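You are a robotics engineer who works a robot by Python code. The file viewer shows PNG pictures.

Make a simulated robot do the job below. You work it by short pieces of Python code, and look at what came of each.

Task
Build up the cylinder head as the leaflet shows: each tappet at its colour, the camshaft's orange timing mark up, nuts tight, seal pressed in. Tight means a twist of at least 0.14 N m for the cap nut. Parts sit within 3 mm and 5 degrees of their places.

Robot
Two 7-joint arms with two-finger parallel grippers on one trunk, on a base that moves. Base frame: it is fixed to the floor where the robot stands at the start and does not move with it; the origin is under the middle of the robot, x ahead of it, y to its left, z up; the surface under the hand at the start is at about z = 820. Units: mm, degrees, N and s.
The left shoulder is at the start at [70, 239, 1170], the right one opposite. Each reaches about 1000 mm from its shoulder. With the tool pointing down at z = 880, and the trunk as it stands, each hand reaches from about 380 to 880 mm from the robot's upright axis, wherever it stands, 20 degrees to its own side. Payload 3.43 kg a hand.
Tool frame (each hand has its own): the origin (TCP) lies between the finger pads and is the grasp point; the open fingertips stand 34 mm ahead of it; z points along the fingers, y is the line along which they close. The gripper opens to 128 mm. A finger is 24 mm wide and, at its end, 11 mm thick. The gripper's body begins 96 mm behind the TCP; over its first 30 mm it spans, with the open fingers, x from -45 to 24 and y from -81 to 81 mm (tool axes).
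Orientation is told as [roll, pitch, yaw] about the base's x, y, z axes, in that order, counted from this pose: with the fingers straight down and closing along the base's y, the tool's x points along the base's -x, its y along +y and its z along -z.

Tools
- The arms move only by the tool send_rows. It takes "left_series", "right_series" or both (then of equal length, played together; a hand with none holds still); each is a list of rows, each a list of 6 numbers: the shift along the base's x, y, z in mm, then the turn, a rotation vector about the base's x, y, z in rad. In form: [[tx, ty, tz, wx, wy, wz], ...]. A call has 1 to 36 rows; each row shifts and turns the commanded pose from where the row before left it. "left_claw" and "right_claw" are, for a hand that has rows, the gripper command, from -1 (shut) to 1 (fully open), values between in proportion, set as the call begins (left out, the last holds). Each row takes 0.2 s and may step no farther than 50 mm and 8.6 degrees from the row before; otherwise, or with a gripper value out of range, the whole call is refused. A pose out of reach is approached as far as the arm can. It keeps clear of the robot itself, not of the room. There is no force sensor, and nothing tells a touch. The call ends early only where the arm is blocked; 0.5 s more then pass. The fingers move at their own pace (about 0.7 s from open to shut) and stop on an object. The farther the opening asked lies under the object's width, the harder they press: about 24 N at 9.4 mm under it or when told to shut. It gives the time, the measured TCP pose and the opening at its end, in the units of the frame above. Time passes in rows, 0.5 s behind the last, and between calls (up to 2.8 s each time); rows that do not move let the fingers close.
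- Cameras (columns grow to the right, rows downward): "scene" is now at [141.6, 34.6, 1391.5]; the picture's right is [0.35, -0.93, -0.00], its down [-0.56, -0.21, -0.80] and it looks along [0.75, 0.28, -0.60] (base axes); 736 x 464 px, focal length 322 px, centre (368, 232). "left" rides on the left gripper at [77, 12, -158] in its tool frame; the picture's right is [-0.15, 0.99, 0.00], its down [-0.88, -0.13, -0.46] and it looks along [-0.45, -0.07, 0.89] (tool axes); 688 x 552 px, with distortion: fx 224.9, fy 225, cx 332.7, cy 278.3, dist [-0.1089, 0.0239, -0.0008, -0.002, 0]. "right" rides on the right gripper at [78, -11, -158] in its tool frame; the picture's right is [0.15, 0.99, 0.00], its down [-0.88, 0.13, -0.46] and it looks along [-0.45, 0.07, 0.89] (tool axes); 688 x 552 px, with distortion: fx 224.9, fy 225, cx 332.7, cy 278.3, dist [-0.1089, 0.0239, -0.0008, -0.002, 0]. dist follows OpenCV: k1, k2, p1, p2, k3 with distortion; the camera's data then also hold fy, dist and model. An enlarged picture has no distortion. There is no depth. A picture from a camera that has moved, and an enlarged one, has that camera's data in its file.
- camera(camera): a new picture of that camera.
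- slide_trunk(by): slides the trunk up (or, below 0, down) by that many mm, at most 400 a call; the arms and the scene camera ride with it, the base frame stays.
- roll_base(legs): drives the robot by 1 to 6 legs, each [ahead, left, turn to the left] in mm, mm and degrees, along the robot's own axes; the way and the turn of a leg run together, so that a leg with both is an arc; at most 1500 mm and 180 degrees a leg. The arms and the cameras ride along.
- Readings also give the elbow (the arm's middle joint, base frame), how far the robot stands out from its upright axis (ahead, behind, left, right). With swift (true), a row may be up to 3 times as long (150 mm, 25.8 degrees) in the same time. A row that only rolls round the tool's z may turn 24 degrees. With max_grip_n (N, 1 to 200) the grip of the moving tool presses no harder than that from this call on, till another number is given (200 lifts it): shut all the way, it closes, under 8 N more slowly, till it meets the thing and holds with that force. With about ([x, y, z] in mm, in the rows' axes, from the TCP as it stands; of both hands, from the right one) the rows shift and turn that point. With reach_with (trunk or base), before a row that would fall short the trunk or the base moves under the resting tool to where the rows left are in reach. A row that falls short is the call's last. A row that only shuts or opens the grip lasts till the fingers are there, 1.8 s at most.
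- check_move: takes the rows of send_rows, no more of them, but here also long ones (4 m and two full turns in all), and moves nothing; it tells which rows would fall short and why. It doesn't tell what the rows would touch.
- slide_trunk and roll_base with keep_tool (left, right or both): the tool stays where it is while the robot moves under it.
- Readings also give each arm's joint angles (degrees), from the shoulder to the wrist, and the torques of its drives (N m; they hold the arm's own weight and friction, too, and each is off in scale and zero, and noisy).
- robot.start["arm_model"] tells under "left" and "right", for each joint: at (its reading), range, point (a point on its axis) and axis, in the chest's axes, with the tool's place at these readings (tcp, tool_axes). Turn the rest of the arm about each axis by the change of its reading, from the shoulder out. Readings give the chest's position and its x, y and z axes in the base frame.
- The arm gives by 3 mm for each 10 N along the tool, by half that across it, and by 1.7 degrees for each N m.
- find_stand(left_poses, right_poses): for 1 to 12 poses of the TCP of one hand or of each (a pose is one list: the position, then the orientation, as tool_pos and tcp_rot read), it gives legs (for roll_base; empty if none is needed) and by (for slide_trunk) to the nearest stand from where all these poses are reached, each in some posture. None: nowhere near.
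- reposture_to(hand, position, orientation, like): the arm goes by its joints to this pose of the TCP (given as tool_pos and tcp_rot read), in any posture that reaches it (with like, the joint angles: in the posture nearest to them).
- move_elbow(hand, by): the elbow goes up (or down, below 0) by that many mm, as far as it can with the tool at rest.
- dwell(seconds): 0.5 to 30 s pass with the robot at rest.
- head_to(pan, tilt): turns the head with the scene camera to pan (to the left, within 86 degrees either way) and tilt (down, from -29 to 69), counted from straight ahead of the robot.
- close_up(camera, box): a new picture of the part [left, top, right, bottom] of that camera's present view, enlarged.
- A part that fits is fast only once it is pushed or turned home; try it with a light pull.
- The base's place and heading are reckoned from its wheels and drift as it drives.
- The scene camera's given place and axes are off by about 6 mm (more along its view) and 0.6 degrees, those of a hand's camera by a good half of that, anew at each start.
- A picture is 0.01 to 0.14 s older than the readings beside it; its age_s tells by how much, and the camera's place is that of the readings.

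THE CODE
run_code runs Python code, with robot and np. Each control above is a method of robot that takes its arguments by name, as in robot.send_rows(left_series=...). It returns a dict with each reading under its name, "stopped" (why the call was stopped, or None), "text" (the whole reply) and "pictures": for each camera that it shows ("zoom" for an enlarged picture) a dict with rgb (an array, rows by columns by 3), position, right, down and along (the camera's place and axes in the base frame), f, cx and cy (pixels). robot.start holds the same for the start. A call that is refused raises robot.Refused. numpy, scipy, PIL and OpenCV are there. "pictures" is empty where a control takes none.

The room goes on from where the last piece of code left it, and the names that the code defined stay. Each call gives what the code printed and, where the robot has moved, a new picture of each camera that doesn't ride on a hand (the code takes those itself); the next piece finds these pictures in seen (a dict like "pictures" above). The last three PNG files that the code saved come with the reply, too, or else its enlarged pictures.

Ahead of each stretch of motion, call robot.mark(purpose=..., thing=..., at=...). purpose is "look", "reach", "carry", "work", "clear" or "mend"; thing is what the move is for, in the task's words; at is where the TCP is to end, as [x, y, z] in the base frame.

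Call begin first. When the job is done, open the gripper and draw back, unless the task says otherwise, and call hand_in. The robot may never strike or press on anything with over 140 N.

Request:
begin()

```text
The code runs in /workdir/runs/start0.
t: 0.0
left_tool_pos: [539.3, 471.4, 1178.9]
left_tcp_rot: [0.0, 0.0, 0.0]
left_width: 128.0
left_joint angles: [-21.9, 131.1, 24.2, 94.0, 127.3, -84.4, 18.8]
left_joint torques: [16.49, 13.98, 9.26, -5.42, -0.16, 0.26, 0.0]
left_elbow: [206.1, 551.7, 1427.2]
right_tool_pos: [668.3, -55.3, 1165.1]
right_tcp_rot: [-0.1, 0.1, 0.0]
right_width: 128.0
right_joint angles: [104.9, 14.4, -77.7, 71.4, -81.0, 109.4, -119.9]
right_joint torques: [24.95, 1.68, 10.91, -3.0, -0.37, 0.32, 0.15]
right_elbow: [476.4, -316.6, 1284.8]
trunk travel left (down, up): [-650.0, 290.0]
robot x, y, heading: [-1.0, -3.0, -0.1]
stands out: [722.0, 299.0, 640.0, 394.0]
chest position: [4.5, 1.2, 1170.3]
chest axes: [[1.0, 0.0, -0.0041], [0.0, 1.0, -0.0014], [0.0041, 0.0014, 1.0]]
head pan, tilt: [20.8, 36.4]
at 0 s; pictures: scene
```

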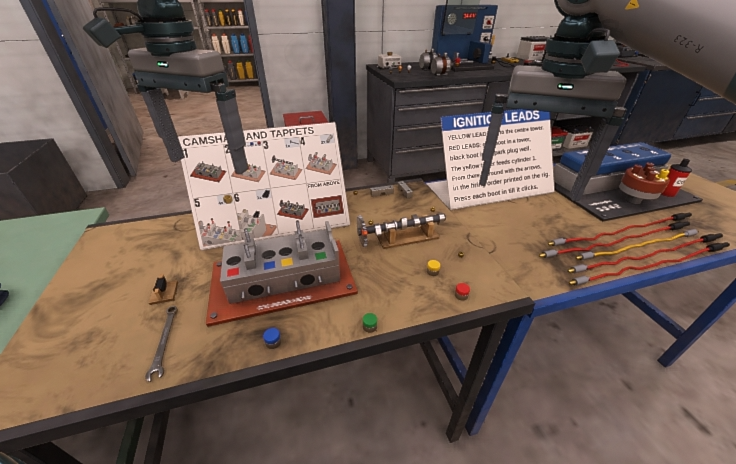

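```python
from PIL import Image
import cv2
def save(p,name):
    Image.fromarray(np.asarray(p['rgb']).astype(np.uint8)).save(name)
print(robot.start.keys())
print(robot.start['text'])
r=robot.close_up(camera='scene',box=[170,115,360,255]); save(r['pictures']['zoom'],'a.png'); print({k:v for k,v in r['pictures']['zoom'].items() if k!='rgb'}, r['pictures']['zoom']['rgb'].shape)
r=robot.close_up(camera='scene',box=[195,205,365,330]); save(r['pictures']['zoom'],'b.png')
r=robot.close_up(camera='scene',box=[345,170,505,305]); save(r['pictures']['zoom'],'c.png')
```

```text
dict_keys(['stopped', 'text', 't', 'left_tool_pos', 'left_tcp_rot', 'left_width', 'left_joint angles', 'left_joint torques', 'left_elbow', 'right_tool_pos', 'right_tcp_rot', 'right_width', 'right_joint angles', 'right_joint torques', 'right_elbow', 'trunk travel left (down, up)', 'robot x, y, heading', 'stands out', 'chest position', 'chest axes', 'head pan, tilt', 'pictures', 'arm_model'])
t: 0.0
left_tool_pos: [539.3, 471.4, 1178.9]
left_tcp_rot: [0.0, 0.0, 0.0]
left_width: 128.0
left_joint angles: [-21.9, 131.1, 24.2, 94.0, 127.3, -84.4, 18.8]
left_joint torques: [16.49, 13.98, 9.26, -5.42, -0.16, 0.26, 0.0]
left_elbow: [206.1, 551.7, 1427.2]
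right_tool_pos: [668.3, -55.3, 1165.1]
right_tcp_rot: [-0.1, 0.1, 0.0]
right_width: 128.0
right_joint angles: [104.9, 14.4, -77.7, 71.4, -81.0, 109.4, -119.9]
right_joint torques: [24.95, 1.68, 10.91, -3.0, -0.37, 0.32, 0.15]
right_elbow: [476.4, -316.6, 1284.8]
trunk travel left (down, up): [-650.0, 290.0]
robot x, y, heading: [-1.0, -3.0, -0.1]
stands out: [722.0, 299.0, 640.0, 394.0]
chest position: [4.5, 1.2, 1170.3]
chest axes: [[1.0, 0.0, -0.0041], [0.0, 1.0, -0.0014], [0.0041, 0.0014, 1.0]]
head pan, tilt: [20.8, 36.4]
{'position': array([ 141.6,   34.6, 1391.5]), 'right': array([ 3.549e-01, -9.349e-01, -1.000e-04]), 'down': array([-0.5581, -0.2118, -0.8023]), 'along': array([ 0.7501,  0.2848, -0.5969]), 'f': 1068.4, 'cx': 709.4, 'cy': 387.8, 'age_s': 0.041} (464, 736, 3)
at 0 s; pictures: a.png, b.png, c.png
```

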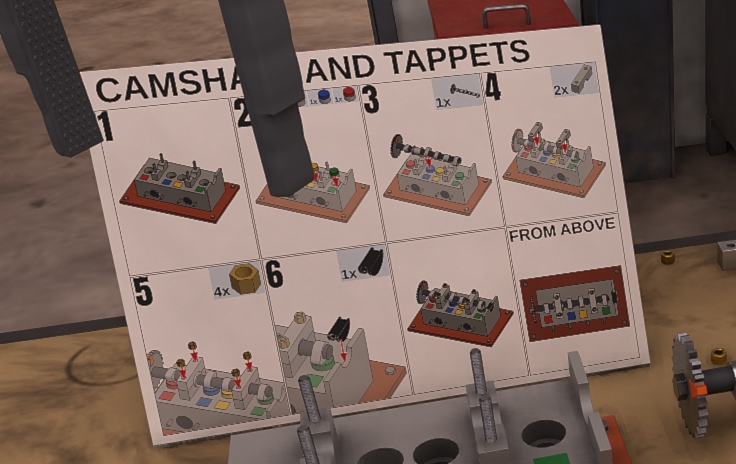

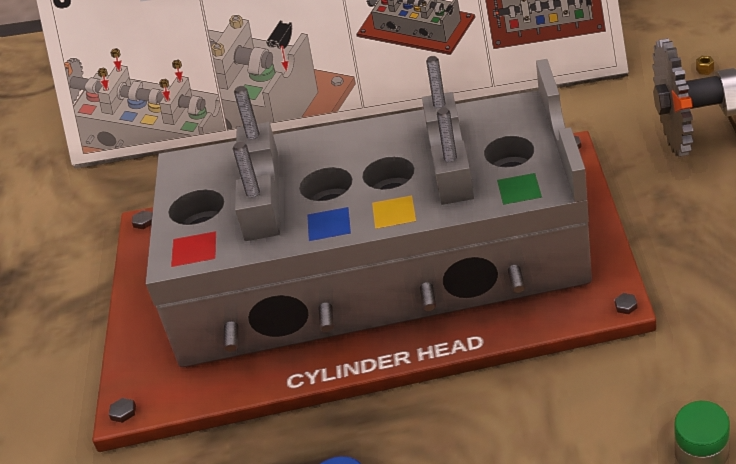

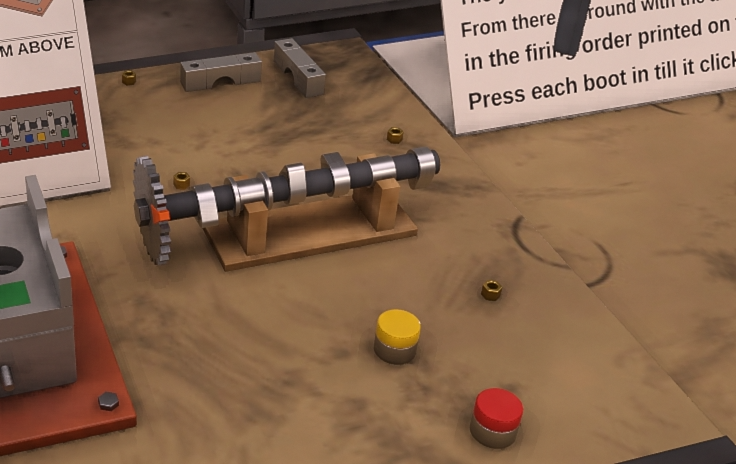

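```python
def zoom(box,name,cam='scene'):
    r=robot.close_up(camera=cam,box=box); p=r['pictures']['zoom']; save(p,name); return p
z1=zoom([195,178,285,250],'a.png')
z2=zoom([265,165,355,235],'b.png')
z3=zoom([255,120,345,185],'c.png')
print(robot.start['arm_model'])
```

```text
{'left': {'at': [-21.85, 131.07, 24.23, 94.0, 127.3, -84.39, 18.85], 'range': [[-66.0, 170.0], [-23.0, 147.0], [-147.0, 147.0], [2.0, 144.0], [-164.0, 164.0], [-115.0, 115.0], [-172.0, 172.0]], 'point': [[65.2, 161.6, 0.9], [65.2, 237.8, 1.0], [96.3, 334.6, 79.6], [200.3, 551.6, 261.5], [311.9, 540.9, 271.5], [527.6, 467.3, 250.6], [528.1, 467.4, 195.6]], 'axis': [[0.0, -1.0, -0.0014], [0.9296, 0.0005, -0.3684], [-0.2421, -0.753, -0.6118], [0.1282, 0.6002, -0.7895], [-0.9425, 0.3214, 0.0913], [-0.3231, -0.9464, -0.0044], [-0.0074, -0.0021, 1.0]], 'slides': [False, False, False, False, False, False, False], 'tcp': [529.4, 467.8, 14.6], 'tool_axes': [[-1.0, 0.0001, -0.0074], [0.0001, 1.0, 0.0021], [0.0074, 0.0021, -1.0]]}, 'right': {'at': [104.91, 14.43, -77.68, 71.41, -80.97, 109.39, -119.89], 'range': [[-66.0, 170.0], [-23.0, 147.0], [-147.0, 147.0], [2.0, 144.0], [-164.0, 164.0], [-115.0, 115.0], [-172.0, 172.0]], 'point': [[65.2, -165.0, 0.4], [65.2, -241.1, 0.3], [185.4, -273.2, 32.8], [471.6, -317.1, 117.4], [549.0, -246.7, 158.7], [656.1, -59.8, 236.0], [656.5, -59.6, 181.0]], 'axis': [[0.0, -1.0, -0.0014], [0.2613, 0.0014, -0.9653], [0.9348, -0.2496, 0.2527], [-0.3066, -0.208, 0.9288], [0.4679, 0.8169, 0.3374], [-0.8668, 0.4987, -0.0055], [0.0076, 0.0022, -1.0]], 'slides': [False, False, False, False, False, False, False], 'tcp': [657.9, -59.2, 0.0], 'tool_axes': [[-1.0, 0.0004, -0.0076], [0.0004, 1.0, 0.0022], [0.0076, 0.0022, -1.0]]}}
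at 0 s; pictures: a.png, b.png, c.png
```

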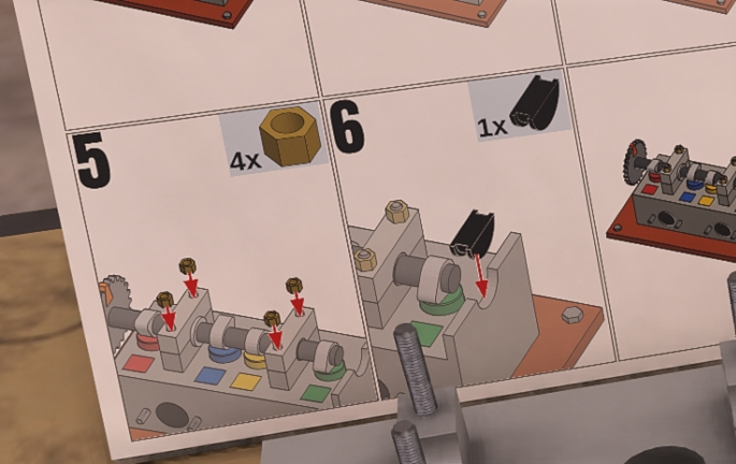

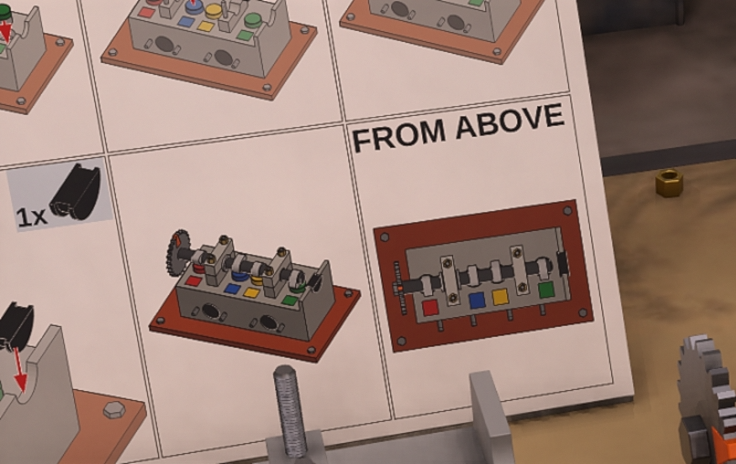

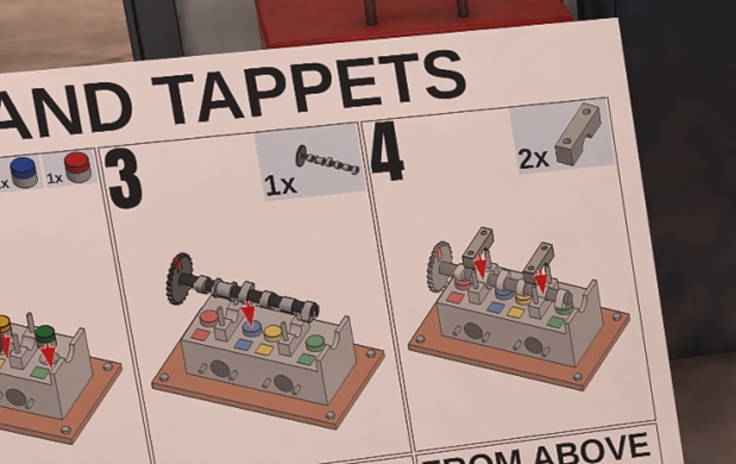

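```python
z4=zoom([120,260,210,320],'a.png')
pl=robot.camera(camera='left')['pictures']['left']; save(pl,'b.png')
pr=robot.camera(camera='right')['pictures']['right']; save(pr,'c.png')
print({k:v for k,v in pl.items() if k!='rgb'})
print({k:v for k,v in pr.items() if k!='rgb'})
```

```text
{'position': array([ 460.2,  483.9, 1336.4]), 'right': array([ 0.1469,  0.9891, -0.0011]), 'down': array([ 0.8807, -0.1302,  0.4554]), 'along': array([ 0.4503, -0.0679, -0.8903]), 'f': 224.9, 'cx': 332.7, 'cy': 278.3, 'fy': 225.0, 'dist': array([-0.1089,  0.0239, -0.0008, -0.002 ,  0.    ]), 'model': 'radial', 'age_s': 0.055}
{'position': array([ 590.7,  -68.1, 1322.3]), 'right': array([-1.469e-01,  9.892e-01, -2.000e-04]), 'down': array([0.8813, 0.131 , 0.454 ]), 'along': array([ 0.449 ,  0.0665, -0.891 ]), 'f': 224.9, 'cx': 332.7, 'cy': 278.3, 'fy': 225.0, 'dist': array([-0.1089,  0.0239, -0.0008, -0.002 ,  0.    ]), 'model': 'radial', 'age_s': 0.032}
at 0 s; pictures: a.png, b.png, c.png
```

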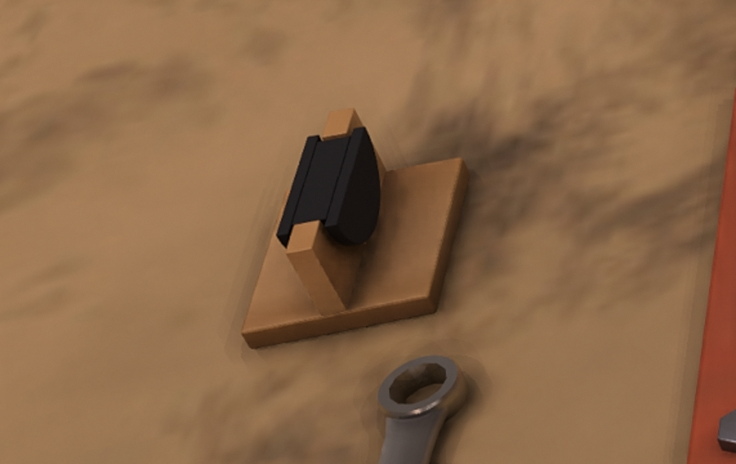

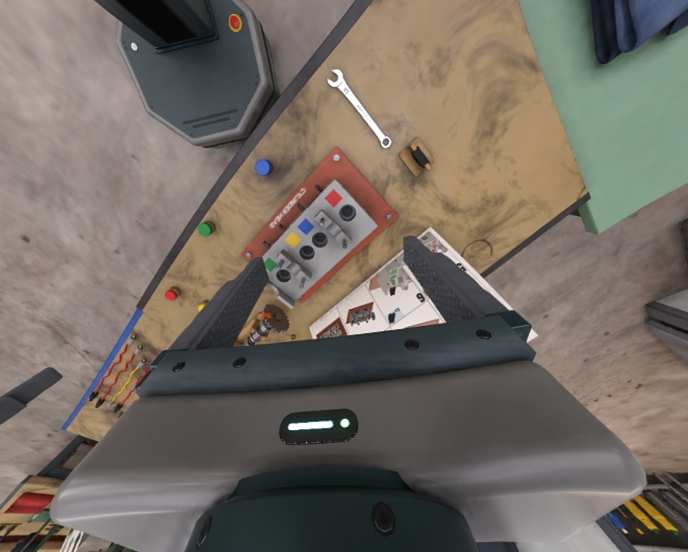

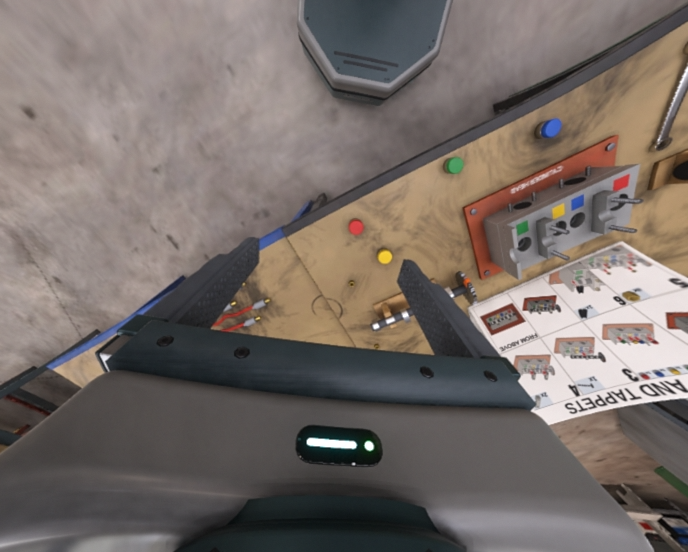

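```python
from scipy.spatial.transform import Rotation as Rot
import pickle
def ray(p,u,v):
    if 'dist' in p and p.get('dist') is not None:
        K=np.array([[p['f'],0,p['cx']],[0,p.get('fy',p['f']),p['cy']],[0,0,1.]])
        xy=cv2.undistortPointsIter(np.array([[[u,v]]],float),K,np.array(p['dist'],float),None,None,(cv2.TERM_CRITERIA_COUNT|cv2.TERM_CRITERIA_EPS,100,1e-9))[0,0]
    else:
        xy=[(u-p['cx'])/p['f'],(v-p['cy'])/p['f']]
    d=xy[0]*np.array(p['right'])+xy[1]*np.array(p['down'])+np.array(p['along'])
    return np.array(p['position'],float),d/np.linalg.norm(d)
def onz(p,u,v,z):
    o,d=ray(p,u,v); return o+d*(z-o[2])/d[2]
def tri(obs):
    A=np.zeros((3,3));b=np.zeros(3);R=[]
    for p,u,v in obs:
        o,d=ray(p,u,v);M=np.eye(3)-np.outer(d,d);A+=M;b+=M@o;R.append((o,M))
    X=np.linalg.solve(A,b)
    return X,[round(float(np.linalg.norm(M@(X-o))),2) for o,M in R]
def proj(p,X):
    X=np.atleast_2d(np.array(X,float))-np.array(p['position'])
    x=X@p['right']/(X@p['along']);y=X@p['down']/(X@p['along'])
    if 'dist' in p and p.get('dist') is not None:
        k1,k2,p1,p2,k3=p['dist'];r2=x*x+y*y;k=1+k1*r2+k2*r2*r2+k3*r2**3
        x,y=x*k+2*p1*x*y+p2*(r2+2*x*x),y*k+p1*(r2+2*y*y)+2*p2*x*y
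    return np.stack([p['f']*x+p['cx'],p.get('fy',p['f'])*y+p['cy']],1).squeeze()
np.set_printoptions(precision=2,suppress=True,linewidth=150)
S0=robot.start['pictures']['scene']
L1=zoom([235,140,405,310],'a.png','left')
R1=zoom([460,120,660,290],'b.png','right')
L2=zoom([320,60,450,190],'c.png','left')
for p in (L1,R1,L2): print({k:v for k,v in p.items() if k!='rgb'},p['rgb'].shape)
```

```text
{'position': array([ 460.2,  483.9, 1336.4]), 'right': array([ 0.15,  0.99, -0.  ]), 'down': array([ 0.88, -0.13,  0.46]), 'along': array([ 0.45, -0.07, -0.89]), 'f': 688.6, 'cx': 384.8, 'cy': 448.4, 'age_s': 0.055} (548, 688, 3)
{'position': array([ 590.7,  -68.1, 1322.3]), 'right': array([-0.15,  0.99, -0.  ]), 'down': array([0.88, 0.13, 0.45]), 'along': array([ 0.45,  0.07, -0.89]), 'f': 633.7, 'cx': -371.6, 'cy': 508.5, 'age_s': 0.032} (548, 688, 3)
{'position': array([ 460.2,  483.9, 1336.4]), 'right': array([ 0.15,  0.99, -0.  ]), 'down': array([ 0.88, -0.13,  0.46]), 'along': array([ 0.45, -0.07, -0.89]), 'f': 791.8, 'cx': 133.7, 'cy': 863.5, 'age_s': 0.055} (548, 688, 3)
at 0 s; pictures: a.png, b.png, c.png
```

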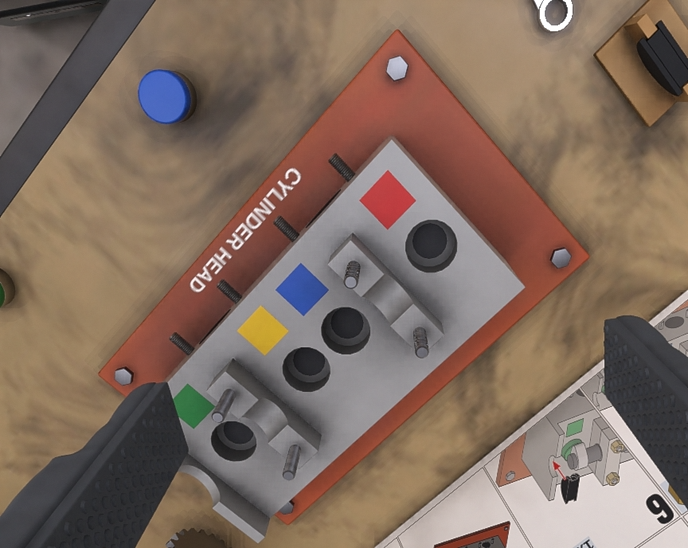

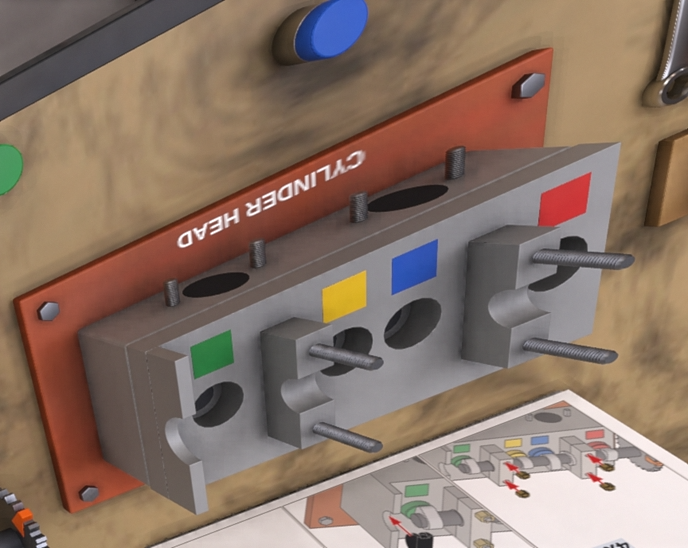

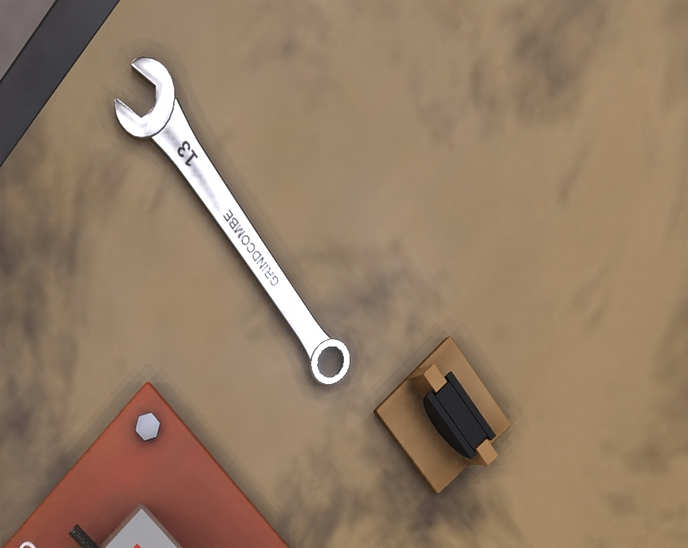

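```python
S1=zoom([195,205,365,330],'a.png')
pts={
'plateFL':[(S1,94,440),(L1,399,30),(R1,551,48)],
'plateFR':[(S1,656,319),(L1,99,375),(R1,14,299)],
'boltFL':[(S1,122,408),(L1,397,68),(R1,531,85)],
'boltFR':[(S1,626,301),(L1,124,376),(R1,49,311)],
'topFL':[(S1,146,284),(L1,392,138),(R1,620,143)],
'red':[(S1,194,248.5),(L1,388,199),(R1,565,199)],
'blue':[(S1,329,223),(L1,302,289),(R1,415,266)],
'yel':[(S1,394,211.5),(L1,263,330),(R1,345,296)],
'grn':[(S1,519.5,188),(R1,212,353)],
'hred':[(S1,196,207),(L1,431,245)],
'hblue':[(S1,326,184),(L1,346,329),(R1,412.5,323)],
'hyel':[(S1,388.5,173),(L1,307,368)],
'hgrn':[(S1,509,151),(L1,234,439)],
'stud1F':[(S1,240,146),(L1,351,282),(R1,628,261)],
'stud1B':[(S1,242,90),(L1,421,351),(R1,611,356)],
'stud2F':[(S1,445,113),(L1,218,416),(R1,378,363)],
'stud2B':[(S1,433,61),(L1,289,474),(R1,377,445)],
}
P={}
for k,o in pts.items():
    X,res=tri(o);P[k]=X;print(k,X,res, tri([x for x in o if x[0] is not S1])[0] if len(o)==3 else '')
```

```text
plateFL [424.59 500.8  831.76] [4.96, 3.24, 3.19] [426.47 497.92 832.36]
plateFR [621.33 235.19 829.04] [7.89, 2.74, 6.43] [622.41 230.53 824.35]
boltFL [445.36 496.87 837.63] [5.37, 3.55, 3.56] [447.39 493.72 838.37]
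boltFR [623.68 257.83 836.31] [6.26, 3.52, 5.25] [624.73 254.12 833.3 ]
topFL [482.15 488.13 906.66] [5.41, 3.81, 4.19] [484.18 484.91 907.34]
red [513.6  480.65 907.51] [5.39, 3.33, 3.36] [515.3  477.64 907.14]
blue [559.51 419.83 907.53] [5.59, 3.49, 4.19] [561.11 416.65 906.6 ]
yel [582.12 389.48 907.13] [5.56, 3.42, 4.26] [583.64 386.25 905.97]
grn [633.   336.46 898.03] [3.39, 3.39] 
hred [539.45 501.12 914.23] [3.69, 3.69] 
hblue [589.98 442.82 906.67] [5.88, 4.02, 4.82] [591.7  439.53 905.85]
hyel [606.07 411.65 914.58] [2.28, 2.28] 
hgrn [649.66 351.93 915.53] [1.29, 1.29] 
stud1F [544.99 456.19 968.08] [5.33, 3.58, 3.69] [546.87 453.   968.23]
stud1B [589.62 488.77 968.07] [5.73, 3.97, 4.39] [591.52 485.39 968.11]
stud2F [612.93 364.86 967.  ] [4.72, 3.4, 4.14] [614.38 361.81 966.39]
stud2B [657.61 398.37 966.67] [5.7, 3.85, 4.63] [659.38 394.88 965.9 ]
at 0 s; pictures: a.png
```

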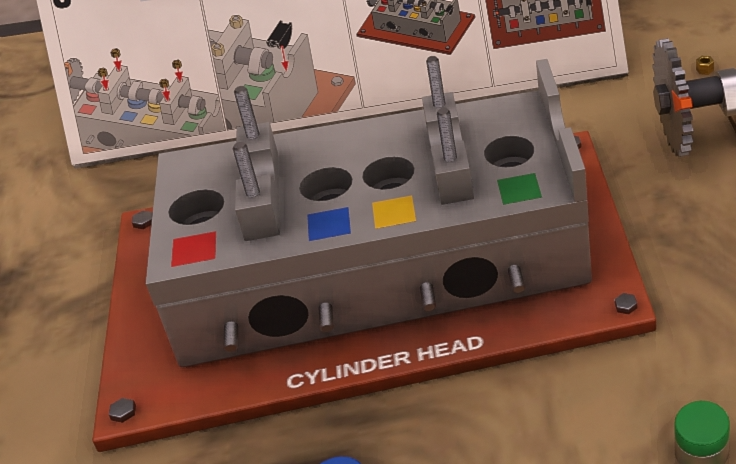

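```python
a=np.arctan2(*(P['stud1B']-P['stud1F']+P['stud2B']-P['stud2F'])[[1,0]]); d=P['stud2F']+P['stud2B']-P['stud1F']-P['stud1B']; a2=np.arctan2(d[1],d[0])+np.pi/2
print(np.degrees(a),np.degrees(a2))
U=np.array([np.cos(a2),np.sin(a2),0]);V=np.array([-U[1],U[0],0])
def uv(X): return np.array([X@U,X@V,X[2]])
items={'blue':(271.5,333,845),'green':(370,318,845),'yellow':(433.5,264.5,845),'red':(462.5,287,845),'seal':(160,283,850),
'nutA':(460.5,254,825),'nutB':(435,211,825),'nutC':(376,223,825),'nutD':(362,193,825),'cap1':(387,188,840),'cap2':(408,185,840),'sprocket':(360,232,870),'camend':(445,216,870),
'edge1':(0,430,820),'edge2':(530,298,820),'back1':(90,228,820),'back2':(420,181,820),'leafL':(200,250,820),'leafR':(349,225,820),'spanner':(163,345,822),'leg':(452,440,0),'leaf2L':(450,208,820)}
for k,(u,v,z) in items.items():
    X=onz(S0,u,v,z);print(k,X,uv(X))
for k in P: print(k,uv(P[k]))
print(tri([(S0,181,135),(pr,535,420)]))
S2=zoom([350,170,430,225],'a.png')
S3=zoom([345,200,455,262],'b.png')
R2=zoom([330,200,500,360],'c.png','right')
```

```text
36.50062815189499 36.79234119737802
blue [443.8  355.64 845.  ] [568.4  19.  845. ]
green [548.27 184.55 845.  ] [ 549.59 -180.58  845.  ]
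yellow [759.17  93.87 845.  ] [ 664.17 -379.51  845.  ]
red [706.81  15.71 845.  ] [ 575.43 -410.74  845.  ]
seal [465.45 673.89 850.  ] [776.34 260.9  850.  ]
nutA [849.07  36.44 825.  ] [ 701.77 -479.34  825.  ]
nutB [1036.3   143.09  825.  ] [ 915.58 -506.07  825.  ]
nutC [905.29 298.39 825.  ] [ 903.68 -303.24  825.  ]
nutD [1060.75  406.13  825.  ] [1092.71 -310.07  825.  ]
cap1 [1100.18  327.21  840.  ] [1077.01 -396.88  840.  ]
cap2 [1147.61  264.05  840.  ] [1077.16 -475.86  840.  ]
sprocket [789.26 303.69 870.  ] [ 813.93 -229.5   870.  ]
camend [949.03 102.02 870.  ] [ 821.1  -486.69  870.  ]
edge1 [142.78 675.52 820.  ] [518.92 455.45 820.  ]
edge2 [ 752.88 -136.83  820.  ] [ 520.97 -560.49  820.  ]
back1 [ 580.8  1099.55  820.  ] [1123.65  532.69  820.  ]
back2 [1230.64  238.29  820.  ] [1128.23 -546.23  820.  ]
leafL [617.23 711.65 820.  ] [920.5  200.23 820.  ]
leafR [872.7  374.35 820.  ] [ 923.08 -222.89  820.  ]
spanner [354.88 556.74 822.  ] [617.63 233.31 822.  ]
leg [744.   -84.54   0.  ] [ 545.17 -513.3     0.  ]
leaf2L [1079.82  101.39  820.  ] [ 925.46 -565.53  820.  ]
plateFL [639.95 146.76 831.76]
plateFR [ 638.42 -183.78  829.04]
boltFL [654.23 131.16 837.63]
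boltFR [ 653.87 -167.05  836.31]
topFL [678.46 102.13 906.66]
red [699.16  77.31 907.51]
blue [699.5    1.1  907.53]
yel [699.44 -36.74 907.13]
grn [ 708.43 -109.68  898.03]
hred [732.13  78.21 914.23]
hblue [737.68   1.27 906.67]
hyel [731.9  -33.33 914.58]
hgrn [ 731.03 -107.26  915.53]
stud1F [709.66  38.92 968.08]
stud1B [764.91  38.28 968.07]
stud2F [709.36 -74.91 967.  ]
stud2B [765.21 -74.83 966.67]
(array([ 616.53,  297.38, 1221.63]), [207.26, 207.26])
at 0 s; pictures: a.png, b.png, c.png
```

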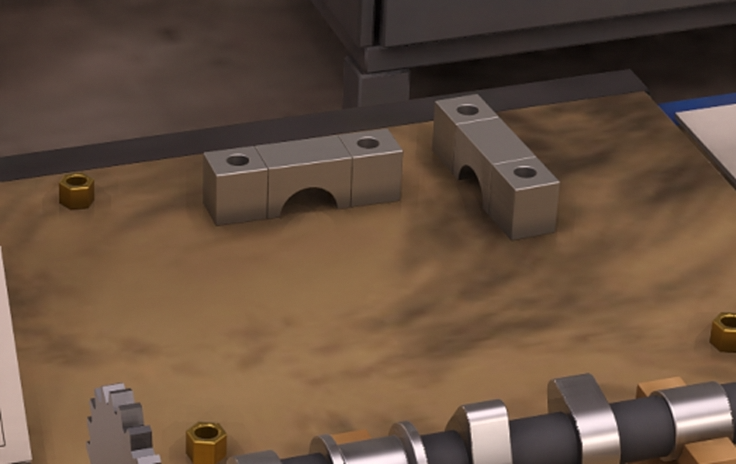

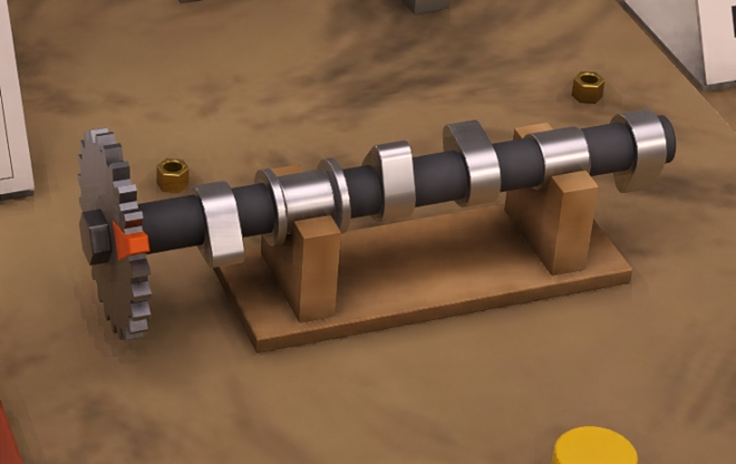

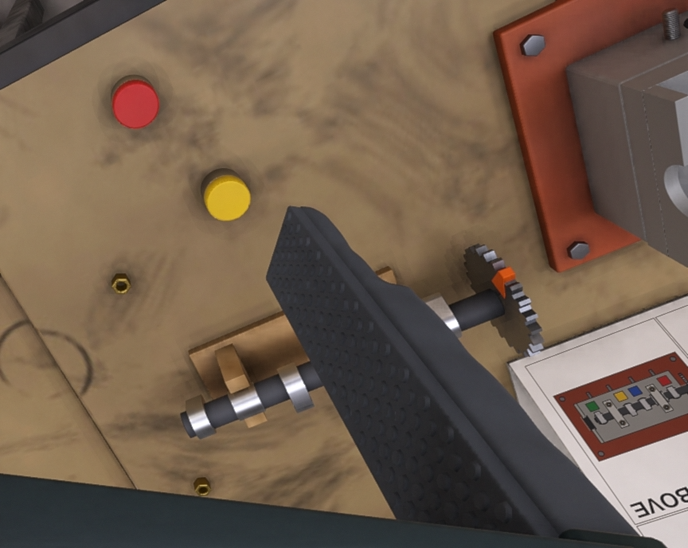

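```python
R0=np.diag([-1.,1,-1])
def Rtool(rpy): return Rot.from_euler('xyz',rpy,degrees=True).as_matrix()@R0
def rpy_of(R): return Rot.from_matrix(R@R0.T).as_euler('xyz',degrees=True)
AM=robot.start['arm_model']
def fk(hand,q,full=False):
    m=AM[hand];R=np.eye(3);t=np.zeros(3);pts=[];axs=[]
    for i in range(7):
        ax=np.array(m['axis'][i]);ax=ax/np.linalg.norm(ax);p=np.array(m['point'][i])
        pts.append(R@p+t);axs.append(R@ax)
        Ri=Rot.from_rotvec(ax*np.radians(q[i]-m['at'][i])).as_matrix()
        t=R@(p-Ri@p)+t;R=R@Ri
    T=R@np.array(m['tcp'])+t;Rt=R@np.array(m['tool_axes']).T
    return (T,Rt,np.array(pts),np.array(axs)) if full else (T,Rt)
def W(u,v,z): return u*U+v*V+np.array([0,0,z])
th=np.degrees(a2)
rp=[list(W(549,-180,865))+[0,0,th+90],list(W(1077,-476,860))+[0,0,th],list(W(1092,-310,857))+[0,0,th],list(W(737,78,945))+[0,0,th+90],list(W(575,-410,865))+[0,0,th+90],list(W(1092,-310,980))+[0,0,th]]
lp=[list(W(776,261,880))+[0,0,th],list(W(737,-140,960))+[0,0,th],list(W(568,19,865))+[0,0,th-90]]
r=robot.find_stand(left_poses=lp,right_poses=rp);print(r['text'])
for h in ('left','right'):
    p=np.array(AM[h]['point']);print(np.linalg.norm(p[3]-p[1]),np.linalg.norm(p[5]-p[3]),np.linalg.norm(np.array(AM[h]['tcp'])-p[5]))
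for px in [(250,145),(272,100),(190,146),(145,125)]: print(onz(pl,*px,200), onz(pl,*px,300))
```

```text
legs: [[300.0, 75.0, 0.0], [0.0, 0.0, 60.0]]
by: 200.0
429.6308880888338 338.1576407535397 236.00739395196922
429.70847094280094 338.09687960701444 236.0076269954003
[310.5  127.32 200.  ] [323.67 158.7  300.  ]
[156.2  268.34 200.  ] [182.95 287.31 300.  ]
[ 259.8  -153.17  200.  ] [277.44 -97.11 300.  ]
[ 135.32 -331.31  200.  ] [ 163.91 -259.58  300.  ]
at 0 s; pictures: scene
```

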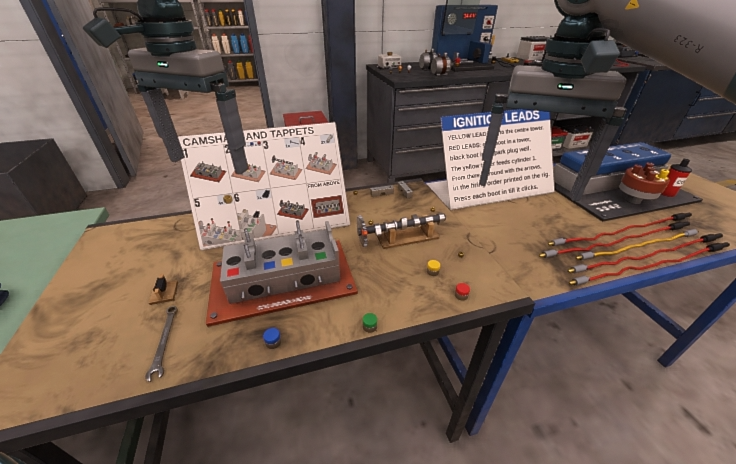

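```python
from scipy.optimize import least_squares
def ik(hand,T,R,q0,w=0.02):
    rg=np.array(AM[hand]['range']);q0=np.clip(q0,rg[:,0]+1,rg[:,1]-1);mid=rg.mean(1);hw=(rg[:,1]-rg[:,0])/2
    def f(q):
        t,r=fk(hand,q)
        return np.r_[t-T,300*Rot.from_matrix(r@R.T).as_rotvec(),w*(q-q0),2*((q-mid)/hw)**6]
    s=least_squares(f,q0,bounds=(rg[:,0],rg[:,1]),max_nfev=60)
    return s.x,np.linalg.norm(s.fun[:6])
def test(ub,vb,hd,dz,poses,hand):
    B=W(ub,vb,1170+dz);Rb=Rot.from_euler('z',hd,degrees=True).as_matrix()
    for name,(u,v,z,yaw) in poses.items():
        T=Rb.T@(W(u,v,z)-B);R=Rb.T@Rtool([0,0,th+yaw])
        q,e=ik(hand,T,R,np.array(AM[hand]['at']));el=fk(hand,q,True)[2][3]
        print('  ',name,np.round(q),round(e,1),'elbow',np.round(el))
RP={'green+':(549,-180,865,90),'green-':(549,-180,865,-90),'blue+':(568,19,865,90),'red+':(575,-410,865,90),'red-':(575,-410,865,-90),'hole+':(737,78,945,90),'hole-':(737,78,945,-90),'cap2':(1077,-476,860,0),'nutD':(1092,-310,857,0),'nutDup':(1092,-310,1000,0),'stud':(765,38,990,0),'cam':(817,-340,905,90)}
for st in [(285,-150,36.8,0),(285,-150,36.8,100),(275,-150,50,60)]:
    print(st);test(*st,RP,'right')
```

```text
(285, -150, 36.8, 0)
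   green+ [  86.    9. -103.  144. -102.   85. -134.] 10.2 elbow [ 492. -276.  -35.]
   green- [  80.   10.  -98.  144. -102.   92.   45.] 10.2 elbow [ 486. -283.  -74.]
   blue+ [  84.  -13.  -98.  116.  -98.   87. -140.] 0.0 elbow [ 472. -111.  -48.]
   red+ [ 116.   40. -147.  144. -103.   52. -172.] 62.6 elbow [ 383. -501.  128.]
   red- [  85.   60. -103.  144.  -98.   82.   -5.] 59.6 elbow [ 307. -595.  -29.]
   hole+ [  92.  -13.  -91.   86.  -88.   89. -171.] 0.0 elbow [ 474. -110.   15.]
   hole- [ 94. -14. -93.  86. -86.  87.   9.] 0.0 elbow [ 473. -109.   28.]
   cap2 [  84.   26.  -91.   44.  -91.   84. -162.] 0.0 elbow [ 463. -398.  -40.]
   nutD [  84.    9.  -91.   35.  -92.   84. -154.] 0.0 elbow [ 491. -277.  -43.]
   nutDup [  95.    9.  -92.   36.  -86.   94. -154.] 0.0 elbow [ 491. -279.   41.]
   stud [ 98.  -8. -91.  88. -81.  88. -84.] 0.0 elbow [ 480. -150.   63.]
   cam [ 125.   22. -147.  126.  -95.   40. -172.] 61.0 elbow [ 412. -385.  210.]
(285, -150, 36.8, 100)
   green+ [  74.   11. -114.  140. -120.   85. -137.] 0.0 elbow [ 473. -293. -126.]
   green- [  63.   15. -103.  140. -122.   98.   36.] 0.1 elbow [ 439. -318. -198.]
   blue+ [  72.  -12. -106.  111. -110.   86. -144.] 0.0 elbow [ 456. -120. -132.]
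   red+ [  89.   51. -134.  144. -126.   66. -170.] 24.3 elbow [ 350. -561.  -27.]
   red- [  60.   59.  -97.  144. -123.   84.   -3.] 24.3 elbow [ 276. -593. -126.]
   hole+ [  84.  -14.  -98.   84.  -95.   83. -171.] 0.1 elbow [ 471. -107.  -44.]
   hole- [  79.  -13.  -93.   84. -100.   88.    8.] 0.0 elbow [ 467. -110.  -74.]
   cap2 [  76.   21.  -90.   33.  -93.   77. -167.] 0.1 elbow [ 465. -365.  -95.]
   nutD [  76.    1.  -91.   17.  -93.   77. -164.] 0.4 elbow [ 483. -218.  -99.]
   nutDup [  87.   10.  -91.   37.  -90.   87. -153.] 0.0 elbow [ 492. -283.  -18.]
   stud [ 87.  -8. -94.  88. -93.  87. -84.] 0.0 elbow [ 484. -149.  -22.]
   cam [ 112.   22. -147.  119. -103.   40. -172.] 40.5 elbow [ 449. -386.  127.]
(275, -150, 50, 60)
   green+ [  80.   18. -113.  144. -114.   83. -128.] 27.5 elbow [ 473. -348.  -83.]
   green- [  70.   22. -103.  144. -114.   94.   47.] 27.4 elbow [ 449. -368. -146.]
   blue+ [  79.   -2. -103.  120. -106.   84. -133.] 0.0 elbow [ 484. -197.  -87.]
   red+ [ 102.   64. -147.  144. -119.   59. -172.] 71.7 elbow [ 271. -618.   16.]
   red- [  75.   77. -111.  144. -114.   72.   -6.] 69.7 elbow [ 186. -651.  -45.]
   hole+ [  88.    2.  -96.   96.  -92.   84. -163.] 0.0 elbow [ 494. -220.  -15.]
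   hole- [ 86.   2. -93.  96. -94.  87.  17.] 0.0 elbow [ 493. -221.  -31.]
   cap2 [  78.   47.  -90.   57.  -93.   79. -156.] 0.0 elbow [ 376. -530.  -66.]
   nutD [  79.   32.  -90.   53.  -94.   80. -145.] 0.0 elbow [ 440. -437.  -74.]
   nutDup [  91.   34.  -92.   58.  -88.   89. -142.] 0.0 elbow [ 439. -453.    8.]
   stud [ 92.   8. -93.  99. -89.  87. -76.] 0.0 elbow [ 494. -266.   13.]
   cam [ 117.   43. -147.  128. -103.   51. -172.] 38.8 elbow [ 366. -521.  127.]
at 0 s; pictures: none, as the robot has not moved
```

```python
def zat(cam,X,half,name=None,base=None):
    # enlarged picture centred on the world point X, half = half width in full-picture px
    if base is None: base=robot.camera(camera=cam)['pictures'][cam]
    u,v=proj(cor(base,cam),X);H,Wd=base['rgb'].shape[:2];hh=half*H/Wd
    u=np.clip(u,half,Wd-half);v=np.clip(v,hh,H-hh)
    p=robot.close_up(camera=cam,box=[float(u-half),float(v-hh),float(u+half),float(v+hh)])['pictures']['zoom'];p['cam']=cam
    if name: save(p,name)
    return p
OFF={c:np.zeros(6) for c in ('scene','left','right')}
def cor(p,cam=None,off=None):
    cam=cam or p['cam'];o=OFF[cam] if off is None else off
    R=np.array([p['right'],p['down'],p['along']]).T
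    u_,s_,vt=np.linalg.svd(R);R=u_@vt
    R2=R@Rot.from_rotvec(np.radians(o[3:])).as_matrix()
    q=dict(p);q['position']=np.array(p['position'])+R@o[:3];q['right'],q['down'],q['along']=R2.T
    return q
for p in (S0,S1,S2,S3): p['cam']='scene'
for p in (pl,L1,L2): p['cam']='left'
for p in (pr,R1,R2): p['cam']='right'
Sb=zat('scene',[444,356,835],61,'a.png')
Lb=zat('left',[444,356,835],57,'b.png')
Rs=zat('right',W(814,-229,870),57,'c.png')
print(Sb['f'],Lb['f'],Rs['f'])
```

```text
1942.6 1193.3 1168.4
at 0 s; pictures: a.png, b.png, c.png
```

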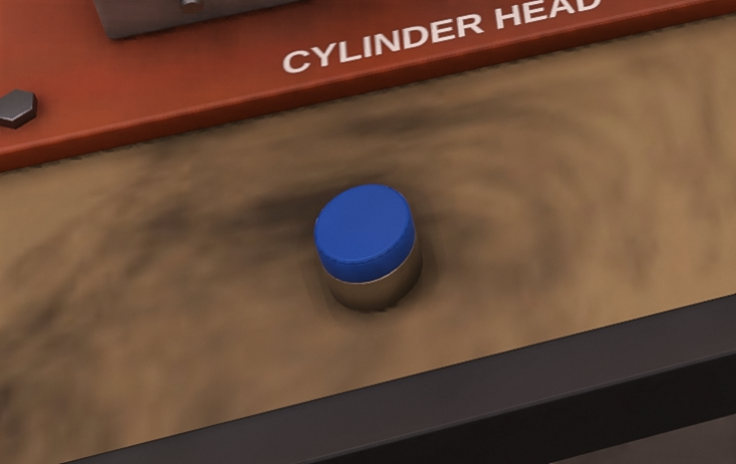

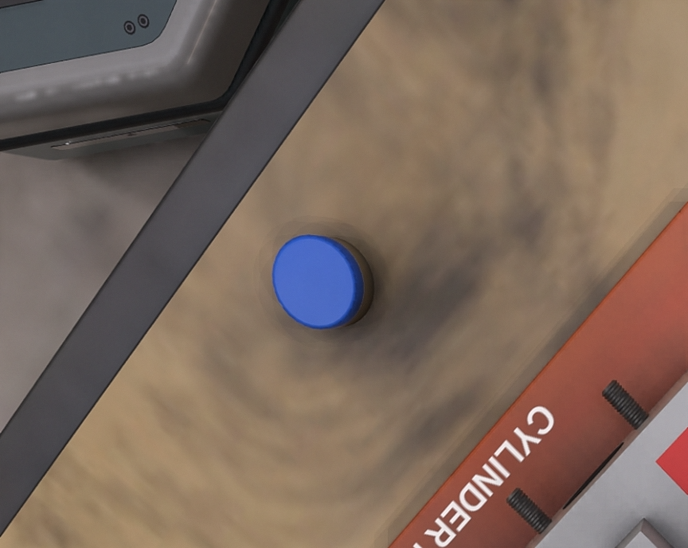

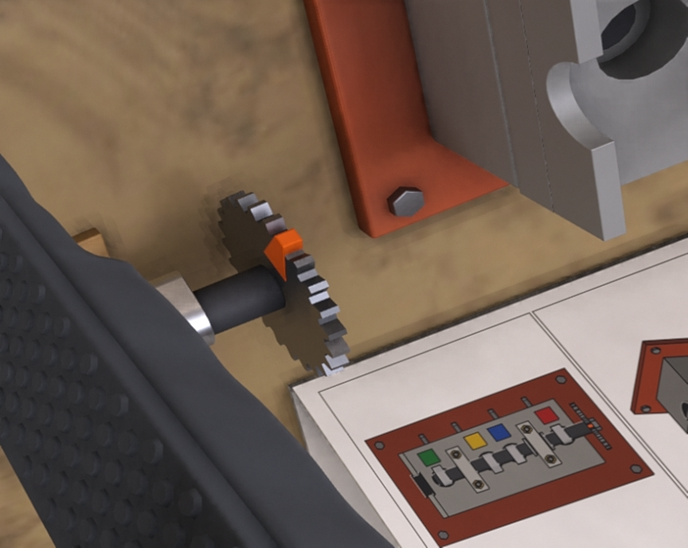

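```python
SH=zat('scene',W(737,-15,915),66,'a.png')
LH=zat('left',W(737,-15,915),62,'b.png')
RH=zat('right',W(737,-15,915),80,'c.png')
```

```text
at 0 s; pictures: a.png, b.png, c.png
```

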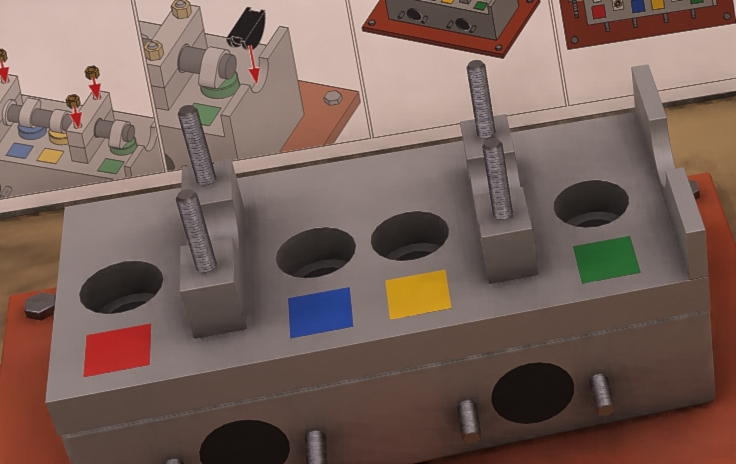

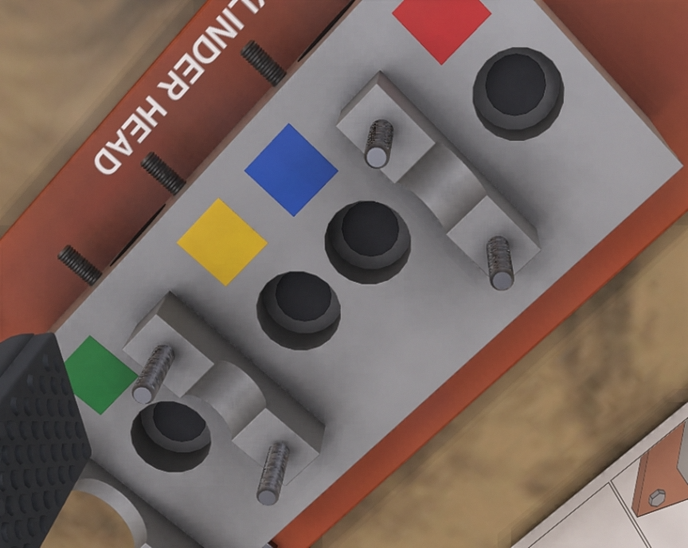

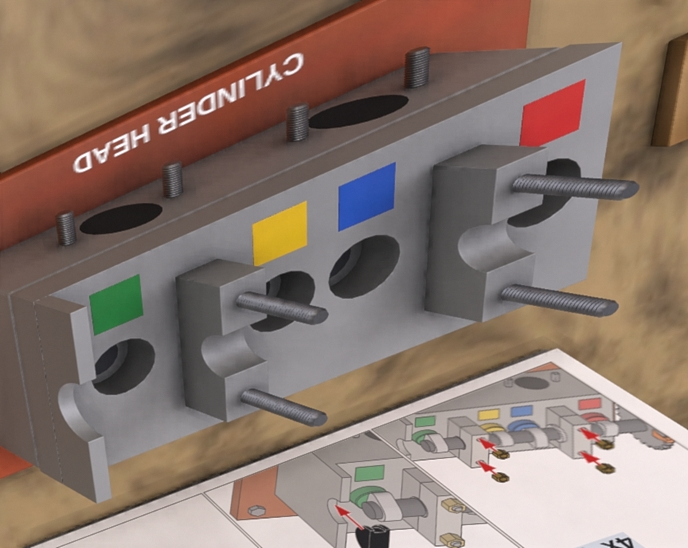

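```python
OBS={
'bFL':[(SH,291,337),(LH,289,124),(RH,395,162)],'bFR':[(SH,353,328),(LH,245,171),(RH,339,187)],'bBR':[(SH,349,288),(LH,294,216),(RH,339,230)],'bBL':[(SH,289,296),(LH,337,171),(RH,394,207)],
'yFL':[(SH,391,319),(LH,220,198),(RH,306,201)],'yFR':[(SH,452,310),(LH,177,243),(RH,253,224)],'yBR':[(SH,444,270),(LH,225,286),(RH,254,266)],'yBL':[(SH,386,279),(LH,267,243),(RH,307,244)],
'gFL':[(SH,581,283),(LH,91,336),(RH,139,274)],'gFR':[(SH,640,273),(RH,90,295)],'gBR':[(SH,630,236),(LH,100,415),(RH,95,335)],'gBL':[(SH,573,245),(LH,138,375),(RH,143,315)],
'rFL':[(SH,83,376),(RH,585,79)],'rFR':[(SH,149,365),(LH,392,13),(RH,524,106)],'rBR':[(SH,151,324),(LH,442,65),(RH,521,148)],'rBL':[(SH,86,333),(LH,491,14),(RH,580,126)],
'tBL':[(SH,66,207),(LH,682,166)],'tFL':[(SH,46,402),(RH,622,42),(L1,392,138)],
's1F':[(SH,187,197),(LH,377,157),(RH,631,189)],'s1B':[(SH,189,112),(LH,502,280),(RH,610,308)],'s2F':[(SH,492,146),(LH,142,394),(RH,320,315)],'s2B':[(SH,475.5,66),(LH,267,495),(RH,321,418)],
'hr':[(SH,121.5,287),(LH,518,94)],'hb':[(SH,316,252.5),(LH,368,242),(RH,364,266)],'hy':[(SH,410,236),(LH,299,310.5)],'hg':[(SH,591.5,203.5),(LH,171,436)],
'p1FR':[(SH,234,284),(LH,336,124),(RH,473,175)],'p2FR':[(SH,531,230),(LH,123,347),(RH,219,291)],'p1BR':[(SH,231,160),(LH,495,281),(RH,483,321)],
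'wBL':[(SH,632,68),(Rs,625,234),(RH,111,497)],'wBR':[(SH,646,66),(Rs,604,240),(RH,96,502)],
'blueT':[(Sb,364,223),(Lb,314,282),(R1,335,29)],
'boltBR':[(Rs,407,201),(R1,89,494),(R2,579,250)],
}
for k in ('plateFL','plateFR','boltFL','boltFR'): OBS[k]=pts[k]
SIG={'scene':[4,4,7,.45,.45,.45],'left':[2.2,2.2,3.5,.25,.25,.25],'right':[2.2,2.2,3.5,.25,.25,.25]}
def ba(OBS,extra=None):
    cams=list(OFF);keys=list(OBS)
    X0=np.array([tri([(cor(p),u,v) for p,u,v in OBS[k]])[0] for k in keys])
    def f(x):
        off={c:x[6*i:6*i+6] for i,c in enumerate(cams)};X=x[18:].reshape(-1,3);res=[];cache={}
        for k,Xi in zip(keys,X):
            for p,u,v in OBS[k]:
                if id(p) not in cache: cache[id(p)]=cor(p,off=off[p['cam']])
                res+=list((proj(cache[id(p)],Xi)-[u,v])/1.0)
        for c in cams: res+=list(off[c]/SIG[c])
        if extra: res+=list(extra(dict(zip(keys,X))))
        return np.array(res)
    s=least_squares(f,np.r_[np.concatenate([OFF[c] for c in cams]),X0.ravel()],loss='soft_l1')
    for i,c in enumerate(cams): OFF[c]=s.x[6*i:6*i+6]
    return dict(zip(keys,s.x[18:].reshape(-1,3))),s
def flat(X):
    ks=[k for k in X if (k[0] in 'bygr' and len(k)==3) or k in('tBL','tFL','hr','hb','hy','hg')];z=np.array([X[k][2] for k in ks]);return (z-z.mean())/0.15
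PX,s=ba(OBS,flat);print(OFF, np.sqrt(np.mean(s.fun**2)))
d=PX['s1F']+PX['s1B']-PX['s2F']-PX['s2B']+3*(PX['rBL']-PX['gBR']);a2=np.arctan2(d[1],d[0])-np.pi/2;th=np.degrees(a2);U=np.array([np.cos(a2),np.sin(a2),0]);V=np.array([-U[1],U[0],0]);print(th)
c=uv((PX['s1F']+PX['s1B']+PX['s2F']+PX['s2B'])/4);c[2]=0;print(c)
for k in PX: print(k,uv(PX[k])-c,tri([(cor(p),u,v) for p,u,v in OBS[k]])[1])
```

```text
{'scene': array([0., 0., 0., 0., 0., 0.]), 'left': array([0., 0., 0., 0., 0., 0.]), 'right': array([0., 0., 0., 0., 0., 0.])} 11.503374039278915
36.759012305179326
[737.39 -17.64   0.  ]
bFL [-49.15  30.73 907.21] [5.62, 3.57, 4.09]
bFR [-49.09   7.22 906.45] [5.72, 3.75, 4.23]
bBR [-25.74   7.3  906.87] [5.91, 3.74, 4.31]
bBL [-25.89  30.51 908.04] [5.87, 3.69, 4.33]
yFL [-49.    -7.08 906.62] [5.4, 3.46, 4.2]
yFR [-49.41 -30.87 906.38] [5.49, 3.55, 4.16]
yBR [-25.96 -30.79 907.  ] [6.33, 3.86, 4.71]
yBL [-25.88  -7.34 907.63] [5.91, 3.68, 4.5]
gFL [-48.94 -82.88 906.28] [6.1, 3.68, 4.81]
gFR [ -40.16 -103.39  897.12] [2.98, 2.98]
gBR [ -25.75 -107.07  906.67] [6.26, 3.89, 5.04]
gBL [-25.57 -83.23 906.87] [6.22, 4.06, 5.23]
rFL [-40.38 114.83 898.82] [1.52, 1.52]
rFR [-49.19  83.19 907.11] [5.79, 3.88, 4.06]
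rBR [-26.57  83.31 907.47] [5.58, 3.46, 3.0]
rBL [-25.97 106.75 908.2 ] [6.06, 3.82, 3.65]
tBL [ 53.17 119.88 915.02] [4.3, 4.3]
tFL [-59.19 120.11 906.94] [5.24, 3.92, 3.61]
s1F [-27.88  56.98 967.77] [5.35, 3.63, 3.64]
s1B [ 28.21  56.58 967.72] [5.94, 4.1, 4.4]
s2F [-28.12 -56.79 967.03] [5.71, 3.71, 4.47]
s2B [ 27.78 -56.77 967.42] [6.14, 4.18, 5.06]
hr [ -4.8   95.94 913.82] [3.86, 3.86]
hb [  0.39  19.03 906.77] [6.15, 3.99, 4.64]
hy [ -5.33 -15.69 914.7 ] [2.73, 2.73]
hg [ -5.84 -89.91 915.2 ] [1.87, 1.87]
p1FR [-37.57  46.29 926.87] [7.51, 4.85, 6.22]
p2FR [-38.4 -66.6 930.4] [5.82, 4.64, 5.7]
p1BR [ 38.35  46.74 932.79] [6.73, 5.04, 5.95]
wBL [  76.4  -122.06  918.34] [3.34, 1.5, 1.92]
wBR [  76.99 -128.87  917.19] [3.9, 1.76, 2.14]
blueT [-176.78   31.81  847.68] [4.84, 2.84, 3.82]
boltBR [-304.9  -390.42 1322.3 ] [0.0, 0.0, 0.0]
plateFL [-97.51 164.79 831.72] [4.97, 3.24, 3.19]
plateFR [ -98.85 -165.77  829.02] [7.9, 2.75, 6.43]
boltFL [-83.22 149.2  837.59] [5.38, 3.56, 3.56]
boltFR [ -83.41 -149.04  836.29] [6.27, 3.53, 5.26]
at 0 s; pictures: none, as the robot has not moved
```

```python
OBS.pop('boltBR');OBS.pop('p1FR');OBS.pop('wBL');OBS.pop('wBR')
PX,s=ba(OBS,flat);print(OFF, np.sqrt(np.mean(s.fun**2)))
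d=PX['s1F']+PX['s1B']-PX['s2F']-PX['s2B']+3*(PX['rBL']-PX['gBR']);a2=np.arctan2(d[1],d[0])-np.pi/2;th=np.degrees(a2);U=np.array([np.cos(a2),np.sin(a2),0]);V=np.array([-U[1],U[0],0]);print(th)
c=uv((PX['s1F']+PX['s1B']+PX['s2F']+PX['s2B'])/4);c[2]=0;print(c)
for k in PX: print(k,uv(PX[k])-c,tri([(cor(p),u,v) for p,u,v in OBS[k]])[1])
```

```text
{'scene': array([ 3.68, -1.05, -4.49, -0.33,  0.8 ,  0.34]), 'left': array([ 0.07,  0.02, -2.21, -0.44,  0.04,  0.04]), 'right': array([ 0.7 , -0.32,  4.74,  0.28, -0.06, -0.09])} 0.883717089881891
36.30136306546055
[737.63 -17.86   0.  ]
bFL [-49.49  30.89 903.06] [0.11, 0.08, 0.09]
bFR [-49.55   7.06 903.  ] [0.49, 0.24, 0.45]
bBR [-25.96   7.3  903.02] [0.07, 0.19, 0.13]
bBL [-25.93  30.91 903.12] [0.41, 0.19, 0.35]
yFL [-49.43  -7.32 903.01] [0.29, 0.23, 0.09]
yFR [-49.76 -31.3  903.03] [0.59, 0.27, 0.49]
yBR [-26.05 -31.16 903.06] [0.36, 0.33, 0.3]
yBL [-25.89  -7.38 903.11] [0.32, 0.13, 0.3]
gFL [-49.26 -83.71 903.02] [0.16, 0.19, 0.19]
gFR [ -49.94 -107.68  903.05] [0.09, 0.09]
gBR [ -25.79 -107.97  903.08] [0.14, 0.25, 0.17]
gBL [-25.68 -83.97 903.07] [0.31, 0.38, 0.2]
rFL [-49.21 107.95 903.01] [0.13, 0.13]
rFR [-49.82  83.79 903.02] [0.3, 0.3, 0.45]
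rBR [-26.11  84.11 903.09] [0.41, 1.17, 1.49]
rBL [-25.99 107.98 903.14] [0.55, 0.34, 0.77]
tBL [ 60.42 120.59 903.04] [0.06, 0.06]
tFL [-59.73 120.76 903.  ] [0.24, 0.53, 0.73]
s1F [-28.1   57.44 963.97] [0.36, 0.11, 0.3]
s1B [ 28.4   57.34 963.74] [0.41, 0.13, 0.33]
s2F [-28.32 -57.57 963.68] [0.18, 0.22, 0.05]
s2B [ 28.02 -57.21 963.86] [0.18, 0.12, 0.12]
hr [  0.11  95.87 903.04] [0.04, 0.04]
hb [  0.22  19.21 903.  ] [0.11, 0.07, 0.08]
hy [  0.32 -19.04 903.02] [0.04, 0.04]
hg [  0.28 -95.72 903.03] [0.16, 0.16]
p2FR [-39.47 -67.22 926.98] [0.41, 1.33, 1.68]
p1BR [ 38.41  47.24 928.36] [0.42, 1.39, 1.22]
blueT [-177.95   31.68  843.73] [0.18, 0.51, 0.48]
plateFL [-98.63 165.91 827.55] [0.21, 0.17, 0.21]
plateFR [ -98.27 -167.04  825.8 ] [1.64, 1.14, 2.6]
boltFL [-84.15 150.33 833.23] [0.14, 0.09, 0.13]
boltFR [ -83.77 -150.21  833.02] [0.63, 0.45, 0.46]
at 0 s; pictures: none, as the robot has not moved
```

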